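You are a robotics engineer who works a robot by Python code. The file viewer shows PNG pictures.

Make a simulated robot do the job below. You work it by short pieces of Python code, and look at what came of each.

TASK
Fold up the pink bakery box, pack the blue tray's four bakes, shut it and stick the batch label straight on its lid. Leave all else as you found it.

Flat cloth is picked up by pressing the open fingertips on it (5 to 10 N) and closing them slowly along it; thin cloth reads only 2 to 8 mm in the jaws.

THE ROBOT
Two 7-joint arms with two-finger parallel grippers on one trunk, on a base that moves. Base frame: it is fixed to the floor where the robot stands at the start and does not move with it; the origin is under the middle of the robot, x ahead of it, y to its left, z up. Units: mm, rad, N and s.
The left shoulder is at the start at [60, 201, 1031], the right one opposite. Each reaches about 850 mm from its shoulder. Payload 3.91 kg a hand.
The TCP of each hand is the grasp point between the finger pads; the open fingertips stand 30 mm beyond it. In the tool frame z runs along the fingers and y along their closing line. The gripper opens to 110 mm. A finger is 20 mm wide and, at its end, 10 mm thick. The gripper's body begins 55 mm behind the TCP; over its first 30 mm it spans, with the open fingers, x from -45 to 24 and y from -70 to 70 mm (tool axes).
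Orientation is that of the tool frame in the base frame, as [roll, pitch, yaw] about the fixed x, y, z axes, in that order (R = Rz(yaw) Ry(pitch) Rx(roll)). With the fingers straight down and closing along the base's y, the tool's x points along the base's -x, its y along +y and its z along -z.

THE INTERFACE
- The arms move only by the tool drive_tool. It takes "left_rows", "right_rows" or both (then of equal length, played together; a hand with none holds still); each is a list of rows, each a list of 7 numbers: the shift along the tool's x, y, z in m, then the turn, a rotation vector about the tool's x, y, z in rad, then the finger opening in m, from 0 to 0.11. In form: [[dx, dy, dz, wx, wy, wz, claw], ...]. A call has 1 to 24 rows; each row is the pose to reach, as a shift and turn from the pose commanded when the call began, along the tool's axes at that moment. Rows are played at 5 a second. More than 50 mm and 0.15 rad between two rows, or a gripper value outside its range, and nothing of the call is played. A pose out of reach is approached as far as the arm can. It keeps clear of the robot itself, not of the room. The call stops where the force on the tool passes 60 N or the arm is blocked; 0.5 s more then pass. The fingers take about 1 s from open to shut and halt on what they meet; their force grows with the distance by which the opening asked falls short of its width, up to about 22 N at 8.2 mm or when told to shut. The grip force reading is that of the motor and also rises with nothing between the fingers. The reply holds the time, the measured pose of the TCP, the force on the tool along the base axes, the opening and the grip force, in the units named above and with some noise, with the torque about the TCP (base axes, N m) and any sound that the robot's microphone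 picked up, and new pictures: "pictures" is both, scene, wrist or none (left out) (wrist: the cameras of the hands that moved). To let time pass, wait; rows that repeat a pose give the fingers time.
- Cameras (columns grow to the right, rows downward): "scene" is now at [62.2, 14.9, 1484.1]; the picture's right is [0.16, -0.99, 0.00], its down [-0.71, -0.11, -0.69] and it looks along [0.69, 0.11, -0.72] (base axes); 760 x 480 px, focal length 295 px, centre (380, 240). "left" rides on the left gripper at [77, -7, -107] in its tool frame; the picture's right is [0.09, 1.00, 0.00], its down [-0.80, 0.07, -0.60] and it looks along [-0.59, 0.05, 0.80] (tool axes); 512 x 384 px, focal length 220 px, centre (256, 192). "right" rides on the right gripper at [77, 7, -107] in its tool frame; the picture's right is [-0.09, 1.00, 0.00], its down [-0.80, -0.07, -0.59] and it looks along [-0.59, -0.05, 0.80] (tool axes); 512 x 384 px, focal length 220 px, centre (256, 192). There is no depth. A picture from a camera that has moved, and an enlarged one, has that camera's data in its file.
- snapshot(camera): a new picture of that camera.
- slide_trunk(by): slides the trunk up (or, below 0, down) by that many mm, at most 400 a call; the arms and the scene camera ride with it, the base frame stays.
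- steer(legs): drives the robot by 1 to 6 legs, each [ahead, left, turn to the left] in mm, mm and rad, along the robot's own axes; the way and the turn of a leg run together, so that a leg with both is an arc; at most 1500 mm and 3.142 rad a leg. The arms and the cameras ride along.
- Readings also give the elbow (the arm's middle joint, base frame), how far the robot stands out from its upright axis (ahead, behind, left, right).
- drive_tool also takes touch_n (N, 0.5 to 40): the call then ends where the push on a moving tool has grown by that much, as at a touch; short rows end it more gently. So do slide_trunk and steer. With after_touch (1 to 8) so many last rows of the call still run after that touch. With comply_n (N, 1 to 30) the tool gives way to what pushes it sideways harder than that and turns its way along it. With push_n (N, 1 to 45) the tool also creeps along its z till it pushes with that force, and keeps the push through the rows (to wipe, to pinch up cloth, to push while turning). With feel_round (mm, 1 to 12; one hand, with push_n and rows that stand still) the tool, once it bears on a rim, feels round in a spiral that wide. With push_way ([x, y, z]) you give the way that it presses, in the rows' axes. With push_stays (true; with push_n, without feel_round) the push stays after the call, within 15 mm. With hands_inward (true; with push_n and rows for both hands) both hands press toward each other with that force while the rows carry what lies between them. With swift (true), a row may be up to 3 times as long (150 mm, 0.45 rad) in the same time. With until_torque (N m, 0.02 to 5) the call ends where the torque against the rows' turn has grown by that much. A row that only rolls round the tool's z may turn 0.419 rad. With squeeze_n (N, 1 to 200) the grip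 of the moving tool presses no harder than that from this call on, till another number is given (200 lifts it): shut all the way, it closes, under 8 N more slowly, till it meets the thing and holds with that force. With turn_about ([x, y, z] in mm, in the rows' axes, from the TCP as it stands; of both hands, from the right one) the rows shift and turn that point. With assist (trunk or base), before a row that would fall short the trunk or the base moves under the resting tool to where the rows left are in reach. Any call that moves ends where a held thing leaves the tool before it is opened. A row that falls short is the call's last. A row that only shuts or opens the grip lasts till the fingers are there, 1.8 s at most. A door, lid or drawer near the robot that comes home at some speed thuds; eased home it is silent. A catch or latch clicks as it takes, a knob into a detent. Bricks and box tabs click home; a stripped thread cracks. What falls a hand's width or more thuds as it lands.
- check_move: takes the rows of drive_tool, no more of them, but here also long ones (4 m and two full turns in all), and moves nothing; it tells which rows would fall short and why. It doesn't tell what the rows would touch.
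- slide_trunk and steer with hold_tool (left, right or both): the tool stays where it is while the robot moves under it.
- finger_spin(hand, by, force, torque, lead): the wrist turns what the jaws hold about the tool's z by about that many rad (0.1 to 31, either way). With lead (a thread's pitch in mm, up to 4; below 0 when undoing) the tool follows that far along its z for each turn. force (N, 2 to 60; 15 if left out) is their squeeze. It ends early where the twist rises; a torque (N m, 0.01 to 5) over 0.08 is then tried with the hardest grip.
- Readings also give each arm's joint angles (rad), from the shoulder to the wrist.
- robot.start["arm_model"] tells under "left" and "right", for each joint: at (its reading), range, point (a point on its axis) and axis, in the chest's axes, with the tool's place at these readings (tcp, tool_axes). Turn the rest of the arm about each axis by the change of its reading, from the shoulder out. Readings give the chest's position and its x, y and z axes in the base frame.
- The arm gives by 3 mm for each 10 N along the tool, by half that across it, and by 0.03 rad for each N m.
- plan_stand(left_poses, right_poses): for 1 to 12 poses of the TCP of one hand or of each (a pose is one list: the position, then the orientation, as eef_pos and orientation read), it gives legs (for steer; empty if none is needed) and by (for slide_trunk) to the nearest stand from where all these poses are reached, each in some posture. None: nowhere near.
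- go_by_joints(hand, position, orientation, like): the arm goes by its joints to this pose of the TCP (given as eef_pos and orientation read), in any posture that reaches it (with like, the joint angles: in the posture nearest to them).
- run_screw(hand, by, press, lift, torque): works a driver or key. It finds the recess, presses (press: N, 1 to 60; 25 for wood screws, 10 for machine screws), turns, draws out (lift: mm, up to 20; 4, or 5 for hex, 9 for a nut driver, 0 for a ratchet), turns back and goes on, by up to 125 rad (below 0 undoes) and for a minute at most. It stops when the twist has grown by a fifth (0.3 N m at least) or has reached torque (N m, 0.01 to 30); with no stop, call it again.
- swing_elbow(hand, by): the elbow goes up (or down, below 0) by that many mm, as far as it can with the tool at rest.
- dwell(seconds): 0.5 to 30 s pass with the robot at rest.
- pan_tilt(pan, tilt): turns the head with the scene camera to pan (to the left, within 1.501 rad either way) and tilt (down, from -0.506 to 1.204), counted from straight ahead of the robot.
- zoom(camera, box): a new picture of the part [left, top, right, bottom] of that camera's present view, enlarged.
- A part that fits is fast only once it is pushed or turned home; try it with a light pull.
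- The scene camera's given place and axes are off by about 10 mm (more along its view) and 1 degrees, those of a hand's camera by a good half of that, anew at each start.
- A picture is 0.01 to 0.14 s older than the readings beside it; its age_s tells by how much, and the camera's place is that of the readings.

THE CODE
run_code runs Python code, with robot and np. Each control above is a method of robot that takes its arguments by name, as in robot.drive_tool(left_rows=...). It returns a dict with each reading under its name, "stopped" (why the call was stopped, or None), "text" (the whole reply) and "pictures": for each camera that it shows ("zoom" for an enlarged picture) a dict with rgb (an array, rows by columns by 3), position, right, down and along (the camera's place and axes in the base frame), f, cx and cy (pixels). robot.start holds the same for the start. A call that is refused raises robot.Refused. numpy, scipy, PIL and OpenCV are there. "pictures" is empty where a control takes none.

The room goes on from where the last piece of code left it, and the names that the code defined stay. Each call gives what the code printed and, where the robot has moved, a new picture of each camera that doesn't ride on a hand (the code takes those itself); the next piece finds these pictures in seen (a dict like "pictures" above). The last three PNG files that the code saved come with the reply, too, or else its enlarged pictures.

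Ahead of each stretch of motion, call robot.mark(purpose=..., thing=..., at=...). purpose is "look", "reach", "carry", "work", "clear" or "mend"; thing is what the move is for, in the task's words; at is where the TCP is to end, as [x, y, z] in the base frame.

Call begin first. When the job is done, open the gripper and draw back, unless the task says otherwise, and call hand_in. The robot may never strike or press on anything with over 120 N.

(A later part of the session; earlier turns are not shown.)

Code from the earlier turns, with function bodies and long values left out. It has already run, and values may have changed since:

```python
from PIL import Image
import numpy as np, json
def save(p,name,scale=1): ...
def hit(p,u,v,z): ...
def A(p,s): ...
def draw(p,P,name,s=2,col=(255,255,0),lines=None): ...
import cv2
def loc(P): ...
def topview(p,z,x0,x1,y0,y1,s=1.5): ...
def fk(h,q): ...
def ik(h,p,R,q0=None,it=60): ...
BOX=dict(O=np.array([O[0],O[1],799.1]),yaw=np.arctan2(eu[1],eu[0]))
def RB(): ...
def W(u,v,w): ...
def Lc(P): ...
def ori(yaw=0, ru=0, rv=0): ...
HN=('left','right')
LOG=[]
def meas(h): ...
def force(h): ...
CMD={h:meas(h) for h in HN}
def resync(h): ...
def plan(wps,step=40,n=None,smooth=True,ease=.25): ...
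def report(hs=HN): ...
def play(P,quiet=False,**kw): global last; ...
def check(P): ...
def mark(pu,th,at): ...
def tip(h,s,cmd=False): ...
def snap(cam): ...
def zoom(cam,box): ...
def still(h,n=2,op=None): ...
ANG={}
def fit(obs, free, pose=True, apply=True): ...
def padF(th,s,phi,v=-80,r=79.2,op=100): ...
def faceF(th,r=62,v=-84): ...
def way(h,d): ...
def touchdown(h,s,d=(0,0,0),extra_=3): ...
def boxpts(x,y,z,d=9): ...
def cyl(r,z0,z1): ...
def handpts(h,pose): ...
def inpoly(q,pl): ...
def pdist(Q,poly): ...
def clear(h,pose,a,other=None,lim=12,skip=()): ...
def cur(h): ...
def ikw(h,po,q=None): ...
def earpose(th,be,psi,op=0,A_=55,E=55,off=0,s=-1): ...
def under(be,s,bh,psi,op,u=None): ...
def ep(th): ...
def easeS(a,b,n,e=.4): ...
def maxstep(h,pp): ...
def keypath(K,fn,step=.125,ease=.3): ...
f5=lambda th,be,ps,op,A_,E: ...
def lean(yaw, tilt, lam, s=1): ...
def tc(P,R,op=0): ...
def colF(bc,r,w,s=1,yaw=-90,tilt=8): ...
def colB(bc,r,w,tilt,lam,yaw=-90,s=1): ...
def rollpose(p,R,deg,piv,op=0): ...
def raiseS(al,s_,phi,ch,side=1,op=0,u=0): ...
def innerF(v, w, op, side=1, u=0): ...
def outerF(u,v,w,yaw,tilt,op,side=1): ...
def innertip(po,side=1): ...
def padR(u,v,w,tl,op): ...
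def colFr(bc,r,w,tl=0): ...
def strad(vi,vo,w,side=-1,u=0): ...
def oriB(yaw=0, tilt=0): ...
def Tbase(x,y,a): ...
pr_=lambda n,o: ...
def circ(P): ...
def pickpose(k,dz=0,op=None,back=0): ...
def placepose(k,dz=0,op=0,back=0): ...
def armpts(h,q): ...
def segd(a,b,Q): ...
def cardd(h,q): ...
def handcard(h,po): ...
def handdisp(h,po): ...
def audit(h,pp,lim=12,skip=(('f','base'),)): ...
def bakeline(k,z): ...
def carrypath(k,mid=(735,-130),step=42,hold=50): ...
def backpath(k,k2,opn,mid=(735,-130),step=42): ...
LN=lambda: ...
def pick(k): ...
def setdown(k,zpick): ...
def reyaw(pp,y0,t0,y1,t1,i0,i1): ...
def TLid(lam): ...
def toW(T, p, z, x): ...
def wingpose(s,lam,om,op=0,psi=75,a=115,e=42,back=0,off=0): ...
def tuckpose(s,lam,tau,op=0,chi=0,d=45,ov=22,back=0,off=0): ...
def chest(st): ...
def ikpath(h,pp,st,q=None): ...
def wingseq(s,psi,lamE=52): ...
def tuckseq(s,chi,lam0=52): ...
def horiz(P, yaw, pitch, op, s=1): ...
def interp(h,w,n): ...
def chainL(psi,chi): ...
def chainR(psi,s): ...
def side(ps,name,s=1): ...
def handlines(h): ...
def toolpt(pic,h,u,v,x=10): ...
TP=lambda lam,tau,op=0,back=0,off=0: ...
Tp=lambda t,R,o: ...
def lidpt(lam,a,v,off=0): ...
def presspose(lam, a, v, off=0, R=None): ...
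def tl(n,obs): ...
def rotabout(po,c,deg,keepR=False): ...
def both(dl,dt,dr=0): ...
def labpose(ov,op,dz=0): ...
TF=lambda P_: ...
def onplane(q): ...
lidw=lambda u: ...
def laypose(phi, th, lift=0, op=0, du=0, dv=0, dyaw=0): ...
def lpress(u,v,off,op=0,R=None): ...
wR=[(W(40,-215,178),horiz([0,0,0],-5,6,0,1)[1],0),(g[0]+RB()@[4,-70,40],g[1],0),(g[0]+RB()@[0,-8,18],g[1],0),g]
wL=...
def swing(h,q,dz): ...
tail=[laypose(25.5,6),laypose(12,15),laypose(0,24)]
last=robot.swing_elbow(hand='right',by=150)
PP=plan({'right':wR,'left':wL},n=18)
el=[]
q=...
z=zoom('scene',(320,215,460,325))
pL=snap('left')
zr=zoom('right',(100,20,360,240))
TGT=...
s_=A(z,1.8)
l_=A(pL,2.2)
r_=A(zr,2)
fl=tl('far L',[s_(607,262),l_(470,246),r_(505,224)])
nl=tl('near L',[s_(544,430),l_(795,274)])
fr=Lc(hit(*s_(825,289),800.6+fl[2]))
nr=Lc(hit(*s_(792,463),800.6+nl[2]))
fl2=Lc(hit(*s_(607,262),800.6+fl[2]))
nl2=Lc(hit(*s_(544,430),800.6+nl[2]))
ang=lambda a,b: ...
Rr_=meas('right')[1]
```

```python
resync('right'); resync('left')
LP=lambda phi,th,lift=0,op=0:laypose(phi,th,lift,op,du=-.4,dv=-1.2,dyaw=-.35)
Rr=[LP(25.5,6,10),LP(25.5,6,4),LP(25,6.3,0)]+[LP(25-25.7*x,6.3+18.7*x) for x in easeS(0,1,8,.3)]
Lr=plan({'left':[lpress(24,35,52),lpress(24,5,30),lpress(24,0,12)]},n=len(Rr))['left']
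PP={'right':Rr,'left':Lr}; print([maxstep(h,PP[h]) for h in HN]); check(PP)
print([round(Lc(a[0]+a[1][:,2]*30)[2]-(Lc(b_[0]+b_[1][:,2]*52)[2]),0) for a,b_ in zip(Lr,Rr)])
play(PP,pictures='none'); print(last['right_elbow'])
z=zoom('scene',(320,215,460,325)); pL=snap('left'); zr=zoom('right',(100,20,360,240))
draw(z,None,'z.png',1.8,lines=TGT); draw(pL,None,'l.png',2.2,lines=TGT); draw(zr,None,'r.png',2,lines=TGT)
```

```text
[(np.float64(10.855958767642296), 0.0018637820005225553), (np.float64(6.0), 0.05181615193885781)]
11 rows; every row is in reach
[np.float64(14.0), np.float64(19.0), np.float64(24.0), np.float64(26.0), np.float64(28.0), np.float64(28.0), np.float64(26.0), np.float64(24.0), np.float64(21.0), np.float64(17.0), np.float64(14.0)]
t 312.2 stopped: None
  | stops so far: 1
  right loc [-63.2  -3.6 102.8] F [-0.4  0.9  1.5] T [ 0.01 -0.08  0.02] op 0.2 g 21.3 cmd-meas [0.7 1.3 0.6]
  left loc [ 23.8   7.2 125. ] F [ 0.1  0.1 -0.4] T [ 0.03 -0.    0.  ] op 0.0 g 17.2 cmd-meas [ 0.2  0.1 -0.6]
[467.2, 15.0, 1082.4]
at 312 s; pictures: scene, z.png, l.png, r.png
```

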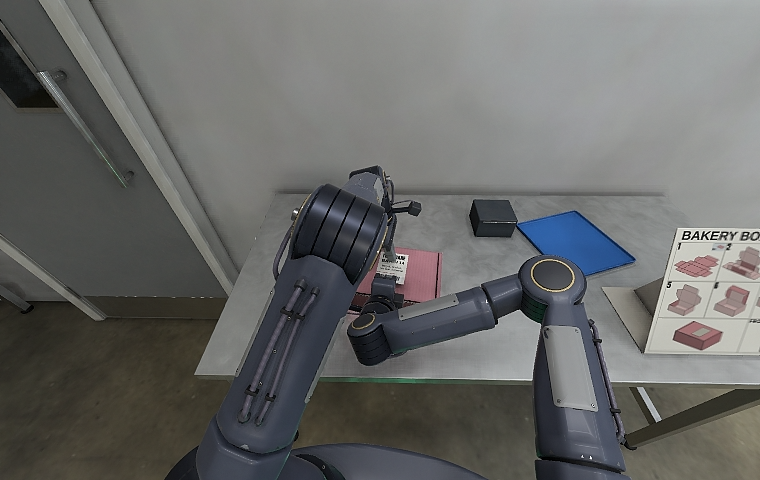

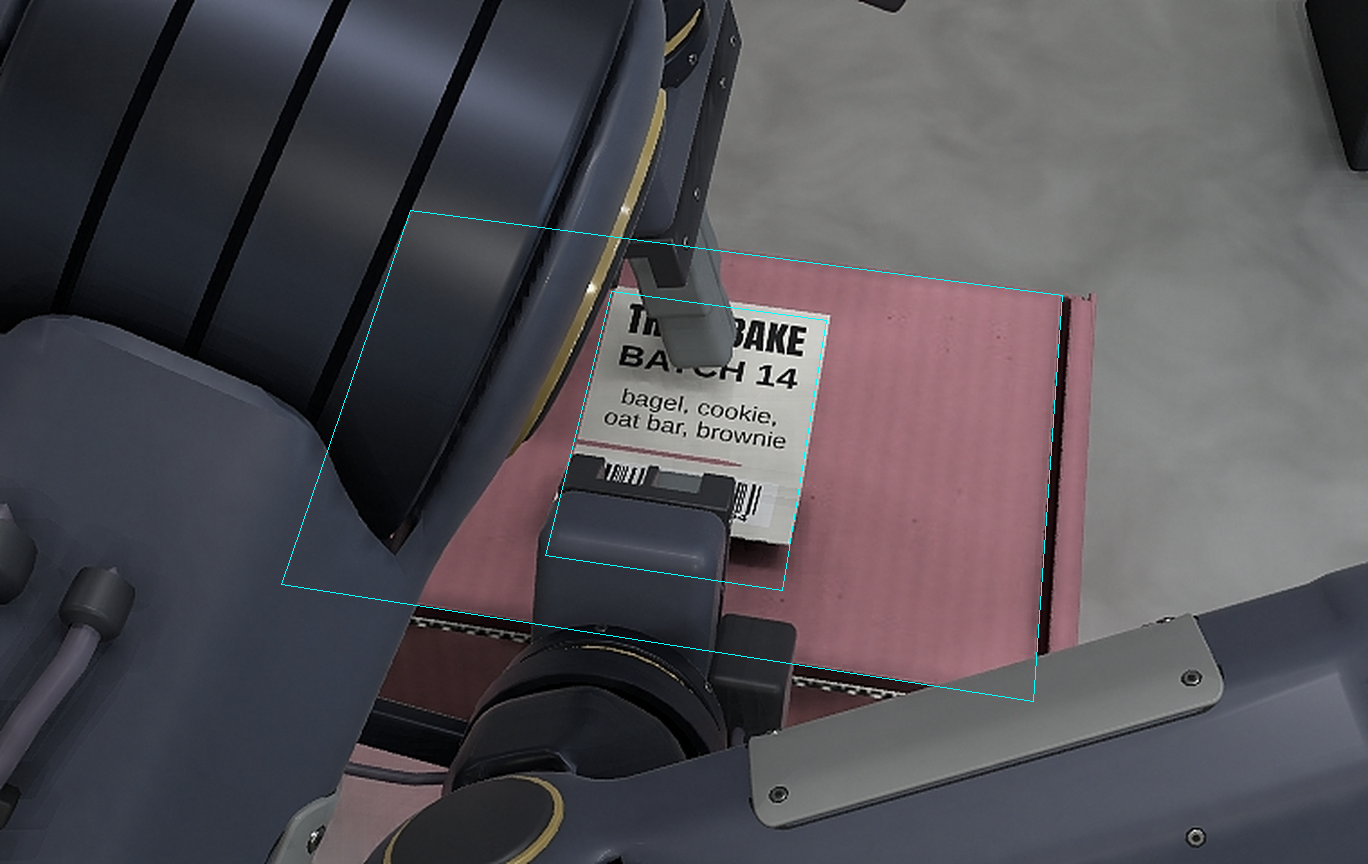

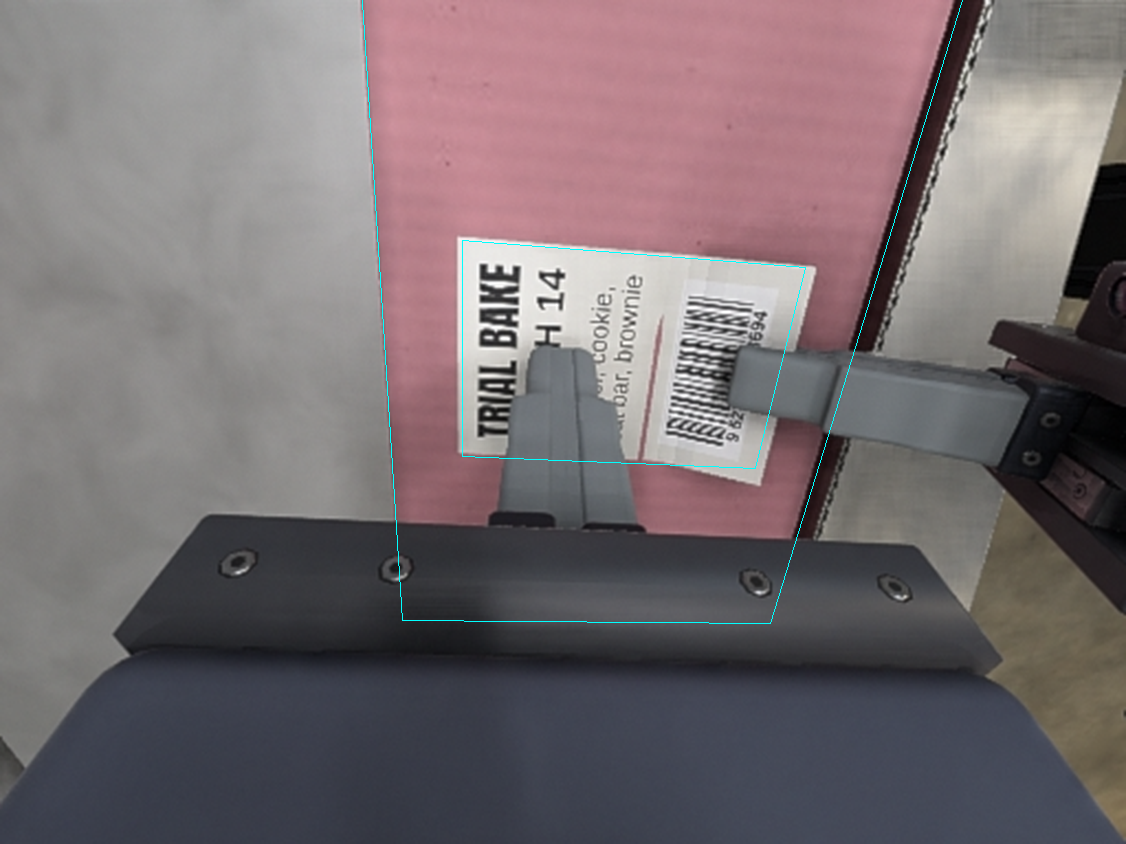

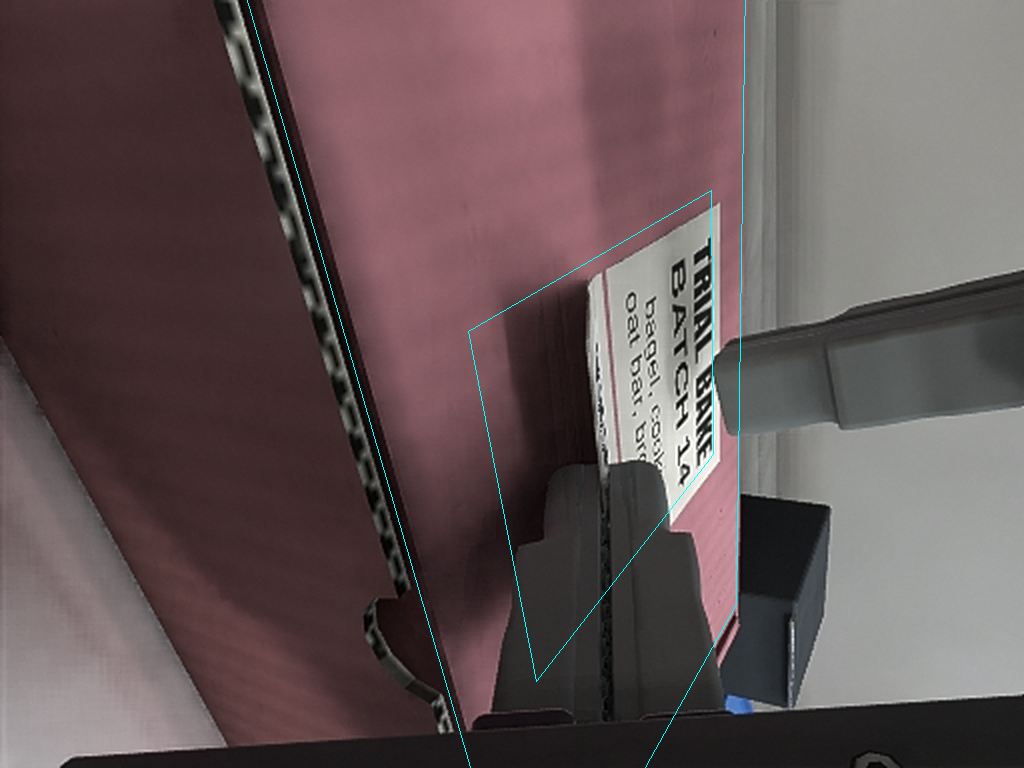

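```python
mark('work','batch label',lpress(24,0,0)[0])
resync('left'); play({'left':[lpress(24,0,6),lpress(24,0,2),lpress(24,0,0.3)]},pictures='none',quiet=True)
play({'left':still('left',6)},push_n=12,push_way=way('left',(0,0,-1)),push_stays=True,pictures='none'); report(['right']); print(tip('left',0))
p0,R0=CMD['right']; up=R0[:,1]*4.3; d_=RB()@np.array([-np.cos(np.radians(14)),0,np.sin(np.radians(14))])
PP={'right':[(p0+up*.5,R0,4.5),(p0+up,R0,9)]+[(p0+up+d_*s,R0,9) for s in (5,14,26,38)]}
mark('clear','batch label',PP['right'][-1][0]); play(PP,pictures='none'); report(['left'])
z=zoom('scene',(320,215,460,325)); pL=snap('left'); zr=zoom('right',(100,20,360,240))
draw(pL,None,'l.png',2.2,lines=TGT); save(zr,'r.png',2)
```

```text
t 315.1 stopped: None
  | left_mean force: [-1.52, 0.72, 10.84]
  | right_mean force: [1.15, -0.17, 1.03]
  | stops so far: 1
  left loc [ 23.    7.2 113.3] F [-1.8  1.  11.2] T [0.05 0.06 0.02] op 0.0 g 17.4 cmd-meas [ 0.3 -0.6 -3.3]
  right loc [-63.1  -3.5 102.7] F [0.8 0.7 1. ] T [ 0.02 -0.05  0.05] op 0.2 g 20.4 cmd-meas [0.6 1.3 0.7]
[23.059 -0.043 84.181]
t 316.8 stopped: None
  | stops so far: 1
  right loc [-99.   -1.8 115.8] F [-0.6  0.1  0.5] T [ 0.02 -0.02  0.  ] op 8.3 g 0.0 cmd-meas [ 1.4 -0.4  0.7]
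  left loc [ 23.    7.2 113.3] F [-3.1  1.2 13.3] T [0.08 0.05 0.03] op 0.0 g 17.7 cmd-meas [ 0.3 -0.6 -3.3]
at 317 s; pictures: scene, l.png, r.png
```

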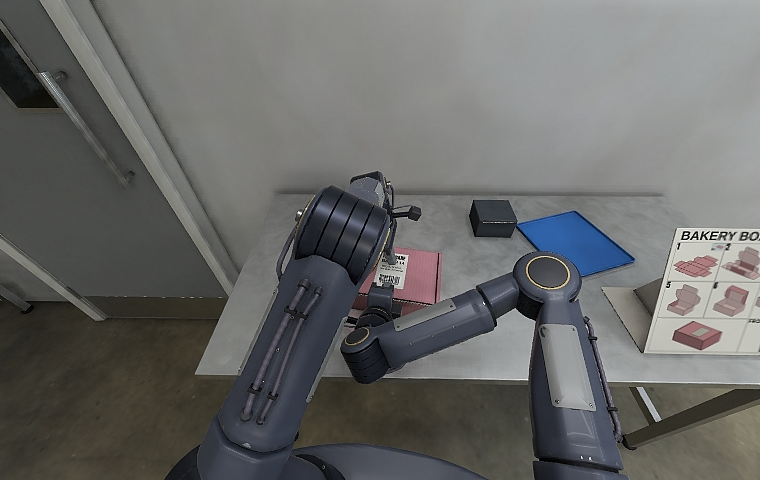

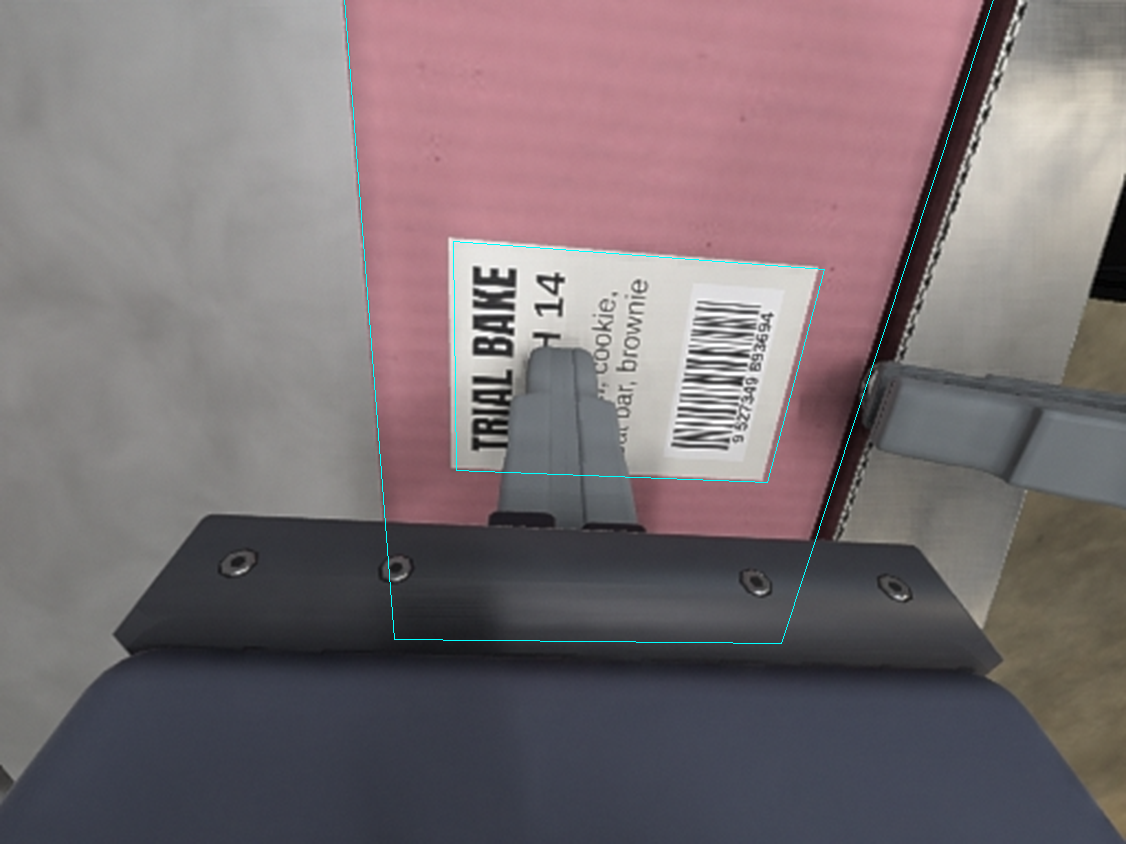

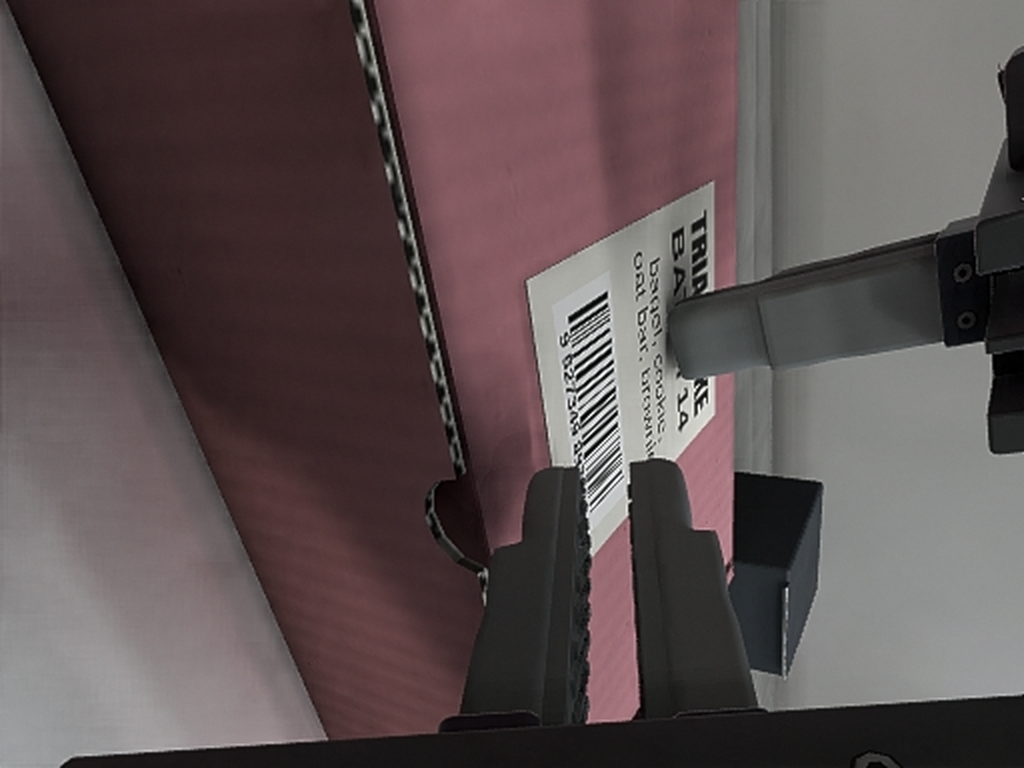

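```python
PL2=ori(90,-12,-1.6)
def dab(v,off,op=72): return tc((1,v-8,lidw(1)+0.6+off+8.5*np.sin(np.radians(12))),PL2,op)
resync('left'); resync('right'); pm,Rm0=meas('left'); p0,R0=CMD['right']
wL=[(pm+[0,0,7],CMD['left'][1],0),dab(14,12,45),dab(26,7),dab(26,1.0)]
wR=[(p0+RB()@[-22,-25,14],R0,12),(p0+RB()@[-25,-150,55],R0,25),(p0+RB()@[-10,-290,85],R0,40)]
PP=plan({'left':wL,'right':wR},n=11); print([maxstep(h,PP[h]) for h in HN]); check(PP)
q=None; el=[]
for po in PP['right']: q,e,er,_=ikw('right',po,q); el.append((*armpts('right',q)[3].round(0),cardd('right',q)))
print(el[-1],min(e_[2] for e_ in el),[clear('right',a,ANG,other=b_,lim=15) for a,b_ in zip(PP['right'],PP['left'])])
print([(Lc(a[0]+a[1][:,2]*30).round(0).tolist(),round(a[2])) for a in PP['left']])
```

```text
[(np.float64(6.275010865313965), 0.010889520002606594), (np.float64(35.45602224155215), 0.0)]
11 rows; every row is in reach
(np.float64(190.0), np.float64(-231.0), np.float64(1171.0), 407) 1093.0 [[], [], [], [], [], [], [], [], [], [], []]
[([24.0, -1.0, 84.0], 0), ([23.0, -0.0, 88.0], 0), ([22.0, 0.0, 92.0], 6), ([17.0, 1.0, 93.0], 16), ([11.0, 2.0, 94.0], 24), ([5.0, 3.0, 95.0], 33), ([1.0, 7.0, 95.0], 48), ([1.0, 12.0, 94.0], 58), ([1.0, 17.0, 92.0], 66), ([1.0, 18.0, 88.0], 72), ([1.0, 18.0, 84.0], 72)]
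at 317 s; pictures: scene
```

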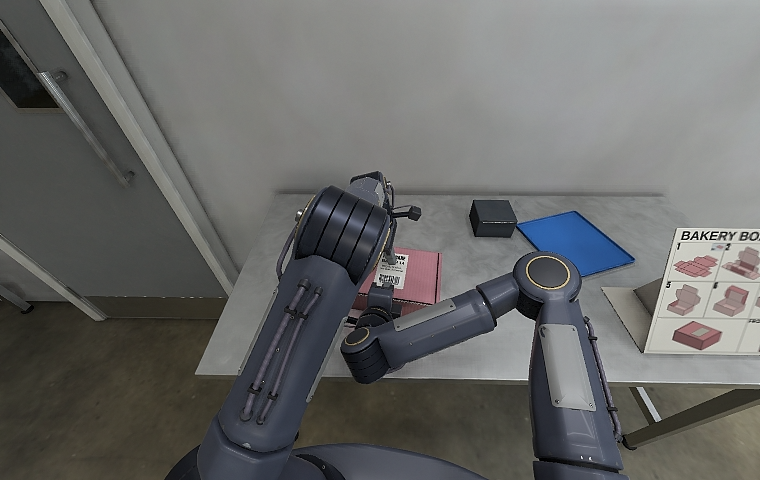

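```python
wL[-1]=dab(26,2.5); PP=plan({'left':wL,'right':wR},n=11)
mark('work','batch label',dab(26,0)[0]); play(PP,pictures='none')
def press(n=7,F=16):
    play({'left':still('left',n)},push_n=F,push_way=way('left',(0,0,-1)),pictures='none'); print(tip('left',1).round(1),tip('left',-1).round(1),'load centre u',(-(np.array(last['left_torque'])@RB())[1]*1000+(force('left')@RB())[0]*-29)/force('left')[2])
resync('left'); press()
pL=snap('left'); draw(pL,None,'l.png',2.2,lines=TGT); z=zoom('scene',(320,215,460,325)); save(z,'z.png',1.8)
```

```text
t 319.9 stopped: None
  | stops so far: 1
  left loc [ -0.7  23.5 113.5] F [-0.6 -1.6 -0.8] T [-0.01  0.05  0.03] op 72.5 g 0.2 cmd-meas [0.9 0.7 1.3]
  right loc [-107.3 -295.4  200. ] F [-0.3  0.2  0.7] T [ 0.   -0.02 -0.02] op 40.2 g 0.1 cmd-meas [-1.7  3.6  0.8]
t 321.5 stopped: None
  | left_mean force: [-2.12, 0.42, 14.37]
  | right_mean force: [0.16, 0.27, 0.09]
  | stops so far: 1
  left loc [  0.1  23.7 113.9] F [-3.1 -0.5 15.9] T [ 0.06  0.   -0.01] op 72.2 g 0.1 cmd-meas [ 0.5 -0.4 -4.7]
[-35.1  17.6  83.6] [36.9 17.4 85.5] load centre u 5.543195903111278
at 322 s; pictures: scene, l.png, z.png
```

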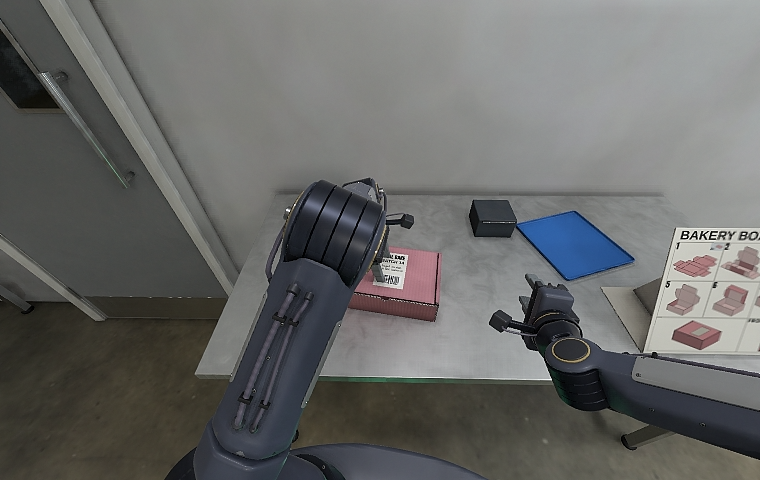

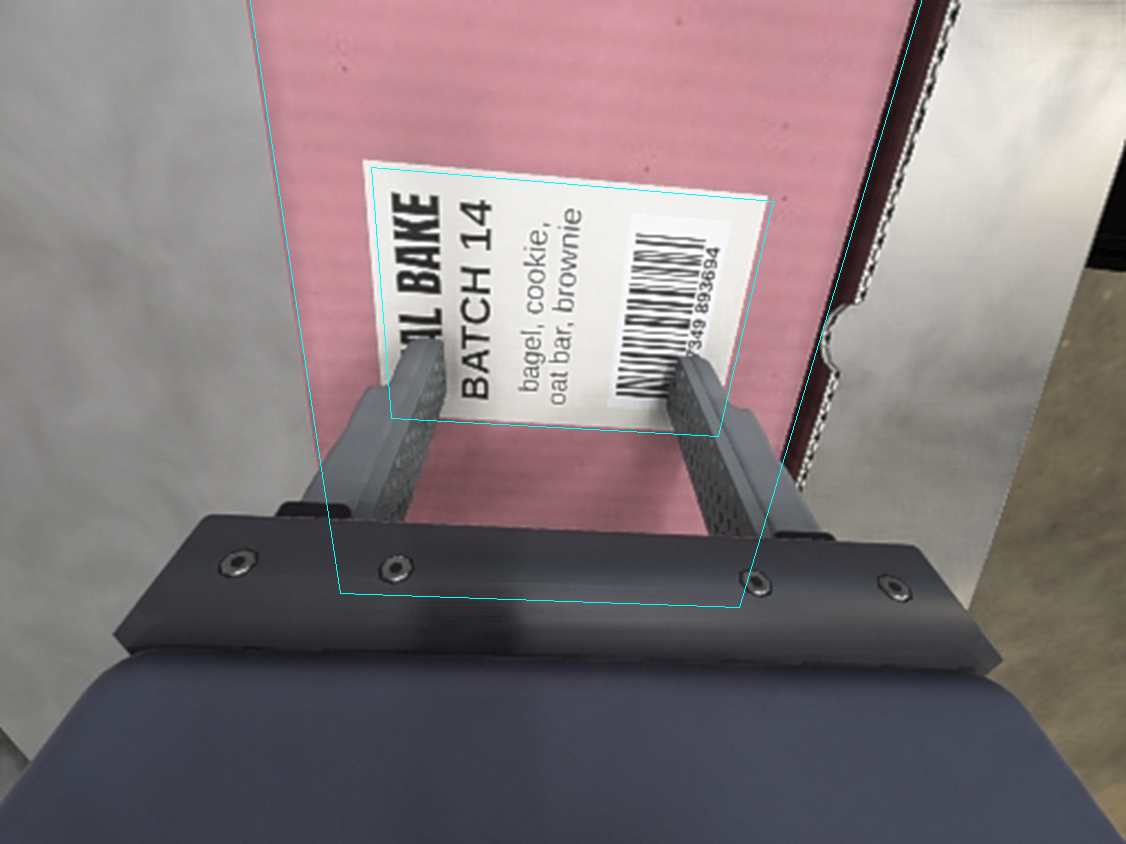

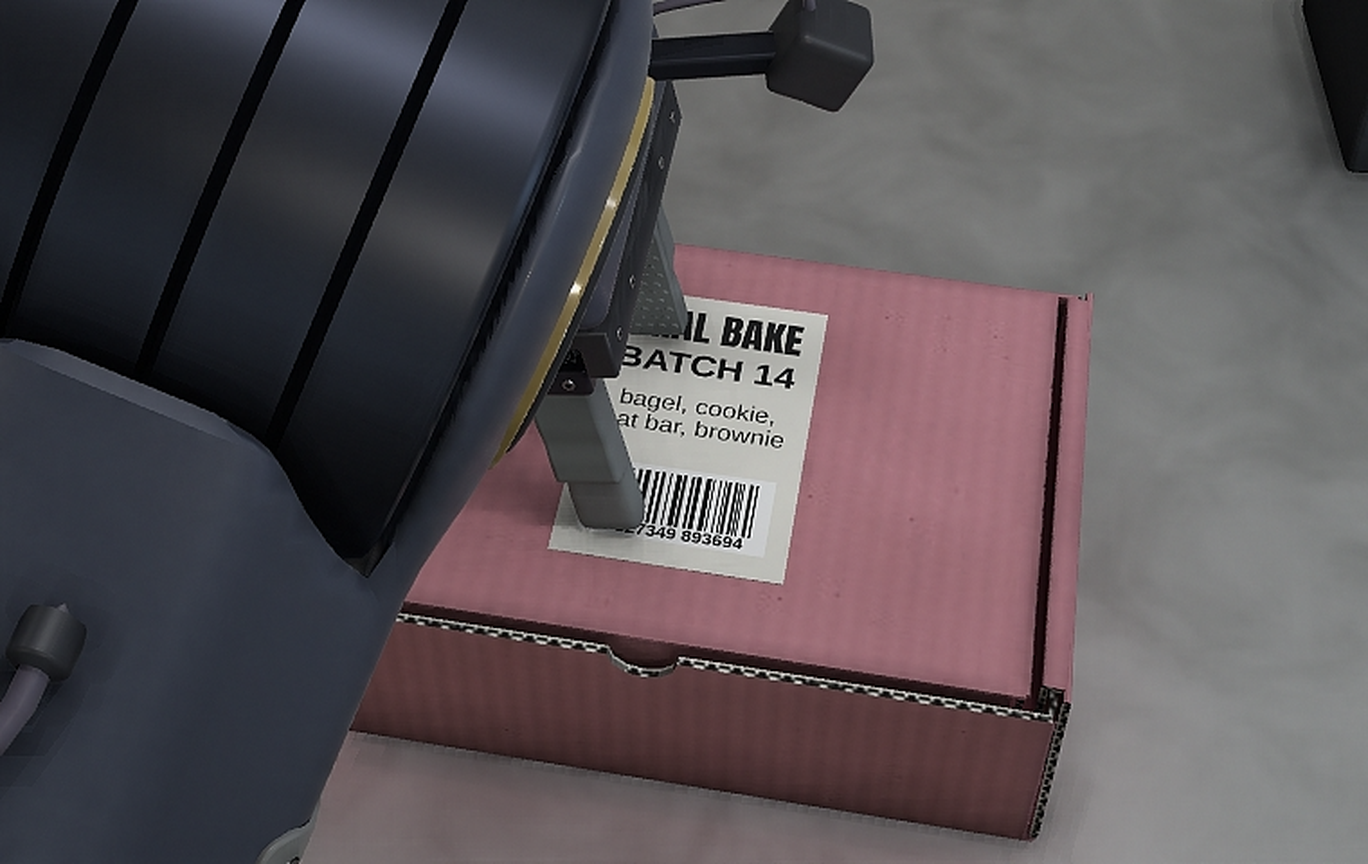

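```python
resync('left'); pm=meas('left')[0]; R0=CMD['left'][1]
PP=plan({'left':[(pm+[0,0,5],R0,72),dab(10,10),dab(-18,9),dab(-25,3)]},n=7)
mark('work','batch label',dab(-25,0)[0]); play(PP,pictures='none'); resync('left'); press()
pL=snap('left'); draw(pL,None,'l.png',2.2,lines=TGT); z=zoom('scene',(320,215,460,325)); save(z,'z.png',1.8)
```

```text
t 323.2 stopped: None
  | stops so far: 1
  left loc [ -0.9 -24.5 112.6] F [-0.4  0.4  2.3] T [ 0.01 -0.05  0.04] op 72.2 g 0.1 cmd-meas [ 1.1 -2.3  2.7]
t 324.8 stopped: None
  | left_mean force: [-2.11, 2.66, 14.52]
  | right_mean force: [0.0, 0.23, 0.08]
  | stops so far: 1
  left loc [ -0.8 -24.7 112.3] F [-2.4  3.  15.9] T [ 0.12 -0.02  0.05] op 72.3 g 0.1 cmd-meas [ 0.4 -0.9 -4.8]
[-36.  -30.8  82. ] [ 36.  -30.8  83.9] load centre u 5.578421713681496
at 325 s; pictures: scene, l.png, z.png
```

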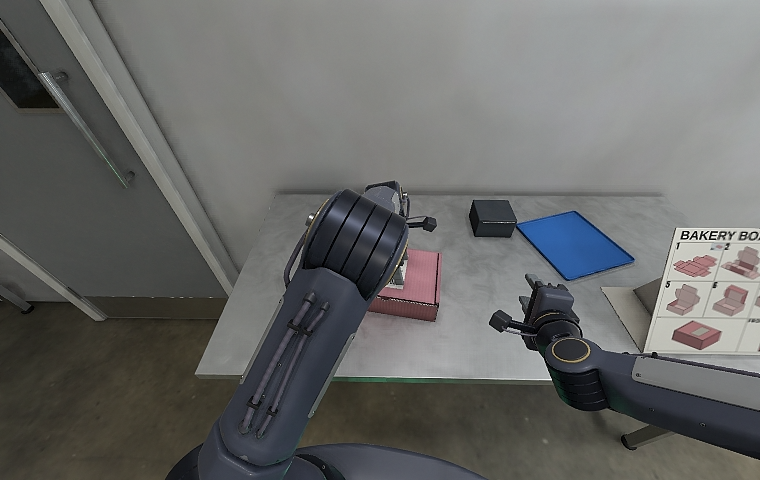

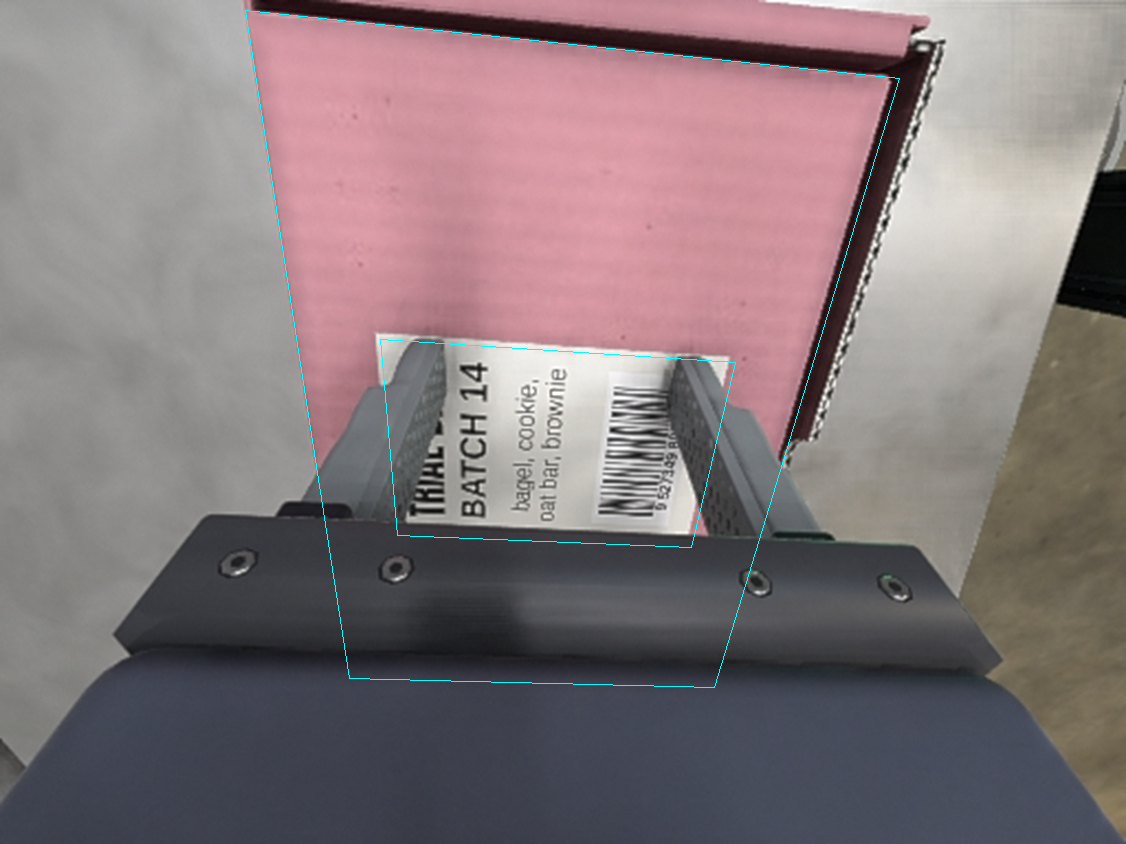

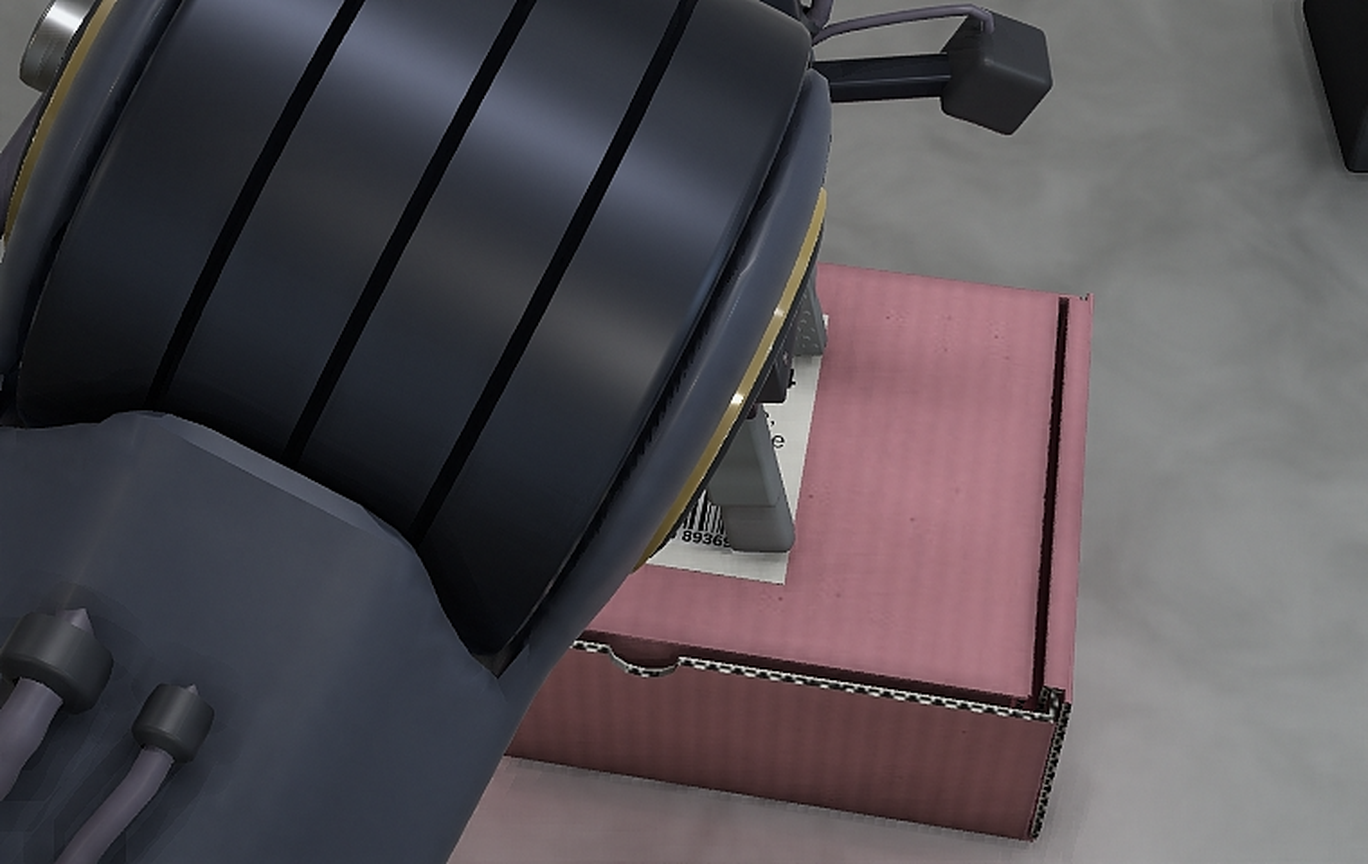

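```python
resync('left'); pm=meas('left')[0]; R0=CMD['left'][1]
dm=lambda off,op=28:tc((-13,-7,lidw(-13)+0.6+off+1.8),PL2,op)
PP=plan({'left':[(pm+[0,0,6],R0,72),dm(12,40),dm(9),dm(4)]},n=7)
mark('work','batch label',dm(0)[0]); play(PP,pictures='none'); resync('left'); press()
resync('left'); pm=meas('left')[0]; R0=CMD['left'][1]
PP=plan({'left':[(pm+[0,0,25],R0,28),(pm+RB()@[-10,70,80],ori(90,-16,-2),45),(pm+RB()@[-70,290,115],ori(85,-28,-5),60)]},step=38)
check(PP); mark('clear','batch label',PP['left'][-1][0]); play(PP,pictures='none')
p=snap('scene'); zF=zoom('scene',(320,220,460,330)); save(zF,'z.png',1.8)
Image.fromarray(topview(zF,800.6+81,BOX['O'][0]-130,BOX['O'][0]+130,BOX['O'][1]-170,BOX['O'][1]+170,3.5)).save('tv.png'); pL=snap('left'); save(pL,'l.png',2)
```

```text
t 326.6 stopped: None
  | stops so far: 1
  left loc [-14.3   0.  113.7] F [ 0.3 -0.3 -0.1] T [0.02 0.01 0.02] op 27.5 g 0.1 cmd-meas [ 0.5 -0.8  2.3]
t 328.2 stopped: None
  | left_mean force: [-1.68, 1.12, 14.51]
  | right_mean force: [0.07, 0.11, -0.2]
  | stops so far: 1
  left loc [-13.7  -0.1 112.5] F [-2.3  0.4 16.1] T [0.03 0.04 0.01] op 27.5 g 0.0 cmd-meas [ 0.4 -0.6 -4.7]
[-26.9  -6.4  82.8] [ 1.1 -6.4 83.6] load centre u 1.880037376703578
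12 rows; every row is in reach
t 331.7 stopped: None
  | stops so far: 1
  left loc [-86.1 292.1 225. ] F [0.2 0.4 0.3] T [ 0.01 -0.01  0.01] op 59.6 g 0.1 cmd-meas [ 2.4 -2.2  2.5]
at 332 s; pictures: scene, z.png, tv.png, l.png
```

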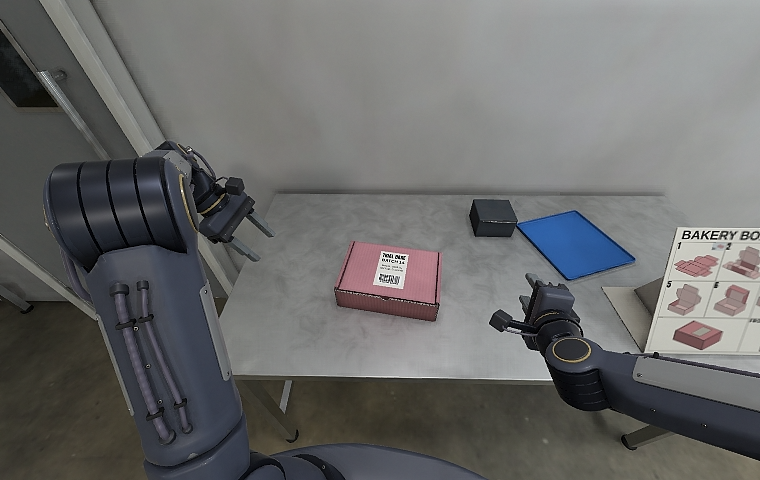

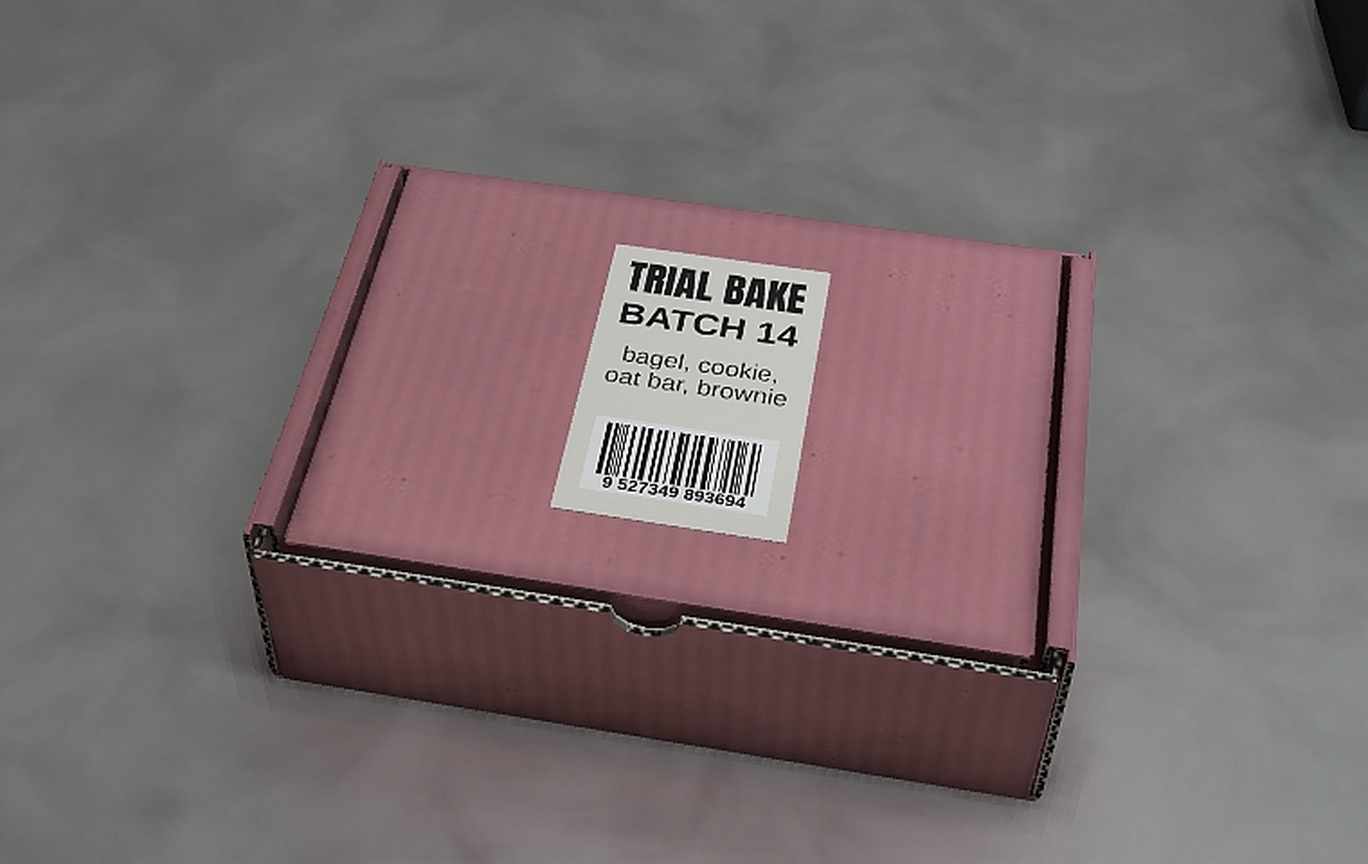

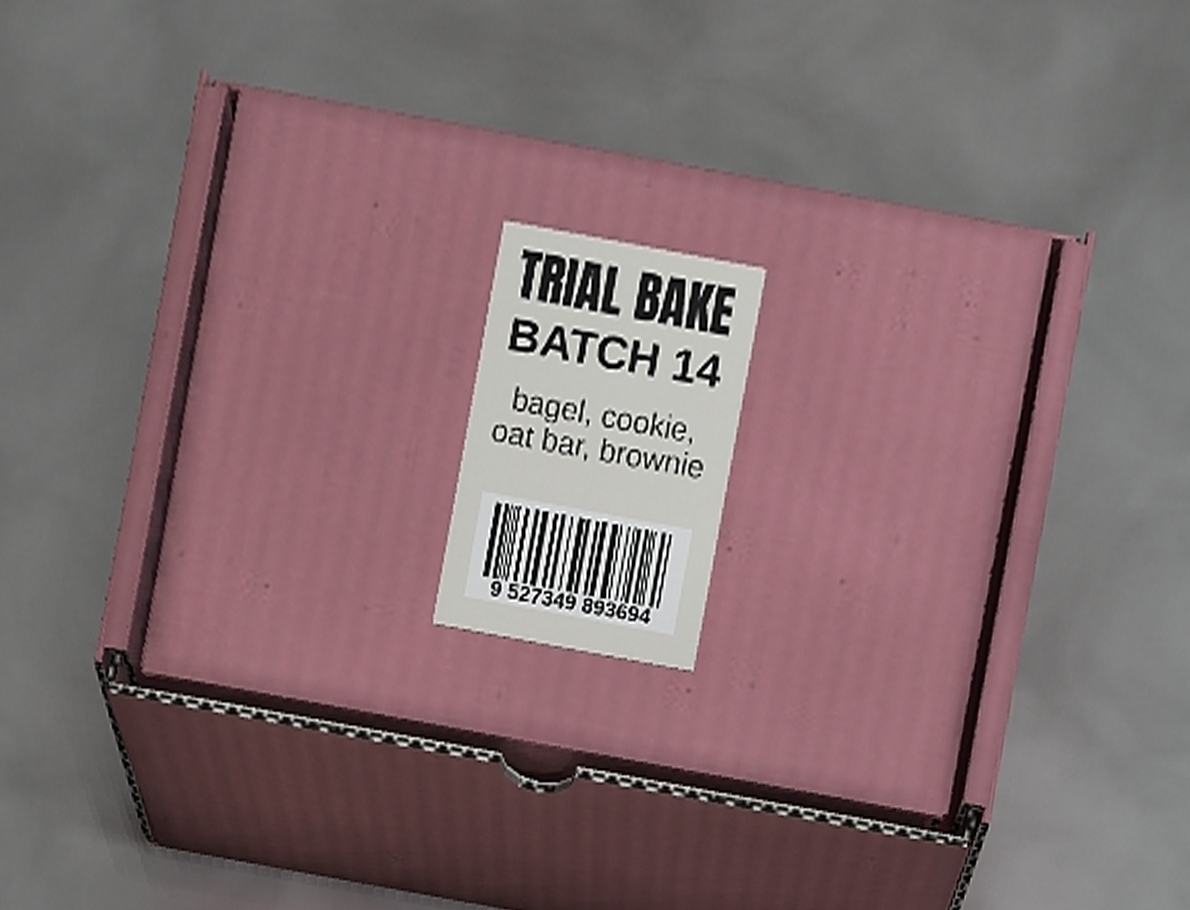

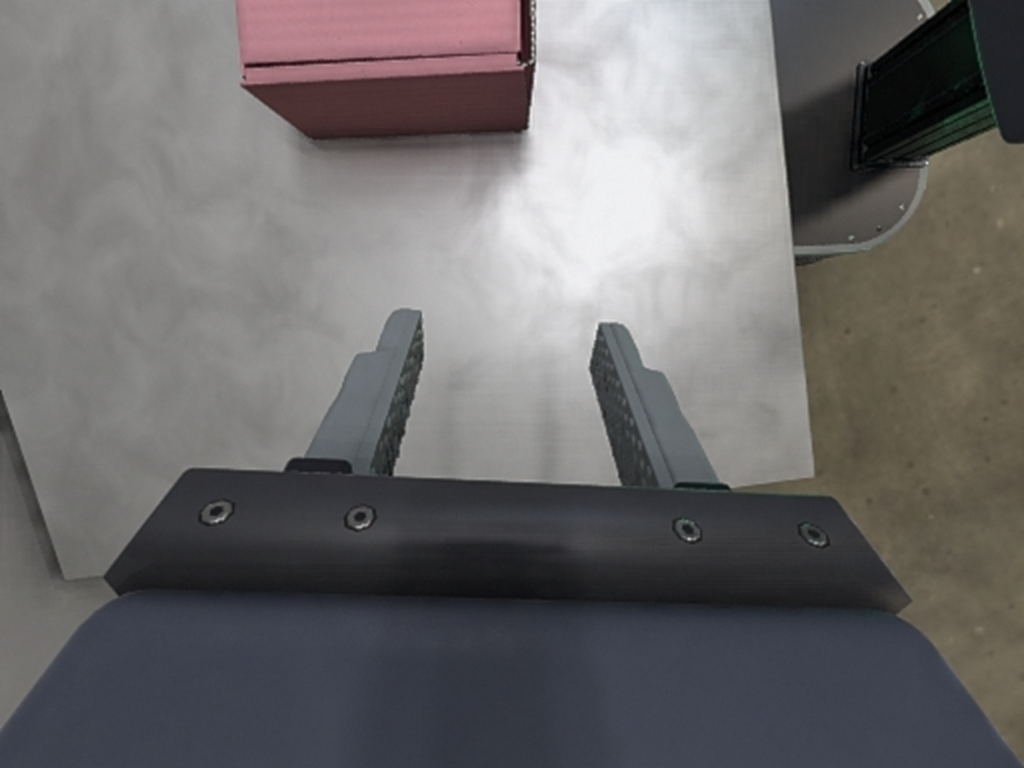

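```python
last=robot.dwell(seconds=4)
zF2=zoom('scene',(320,220,460,330)); a_=A(zF2,1.8)
g1=cv2.GaussianBlur(np.asarray(zF['rgb']).astype('float32').mean(2),(0,0),1.5); g2=cv2.GaussianBlur(np.asarray(zF2['rgb']).astype('float32').mean(2),(0,0),1.5)
print('lid front edge shift px',cv2.phaseCorrelate(g1[270:380,150:600],g2[270:380,150:600])[0],'label',cv2.phaseCorrelate(g1[130:305,300:470],g2[130:305,300:470])[0])
Hh=lambda q,w_:Lc(hit(*a_(*q),800.6+w_))
Lb=[Hh((616,244),82.3),Hh((830,272),82.3),Hh((787,542),79.5),Hh((551,507),79.5)]; Ld=[Hh((410,168),82.7),Hh((1063,255),82.7),Hh((1036,658),78.6),Hh((286,542),78.6)]
print(np.round(Lb,1),np.round(Ld,1)); print('skew',(ang(Lb[1],Lb[0])+ang(Lb[2],Lb[3]))/2-(ang(Ld[1],Ld[0])+ang(Ld[2],Ld[3]))/2,'off centre',(np.mean(Lb,0)-np.mean(Ld,0)).round(1))
p=snap('scene'); draw(p,[[775.8,-468,811.7],[930,-160,811],[1000,-392,811],[715,-225,811],[490,-323,801],[640,-326,1058]],'s.png',2)
zc=zoom('scene',(640,220,760,360)); save(zc,'card.png',1.6); save(zF2,'z.png',1.5); print(last['left_opening'],last['right_opening'])
```

```text
lid front edge shift px (-0.021586093884053525, 0.00290551450365939) label (-0.034011662133764275, -0.004862891289562299)
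[[ 59.8  37.2  82.3]
 [ 60.1 -38.6  82.3]
 [-54.5 -38.8  79.5]
 [-54.6  37.   79.5]] [[  83.2  118.    82.7]
 [  82.5 -117.8   82.7]
 [ -82.5 -118.3   78.6]
 [ -82.6  116.6   78.6]]
skew 0.2650000000000148 off centre [ 2.5 -0.4  0.2]
59.6 40.2
at 336 s; pictures: scene, s.png, card.png, z.png
```

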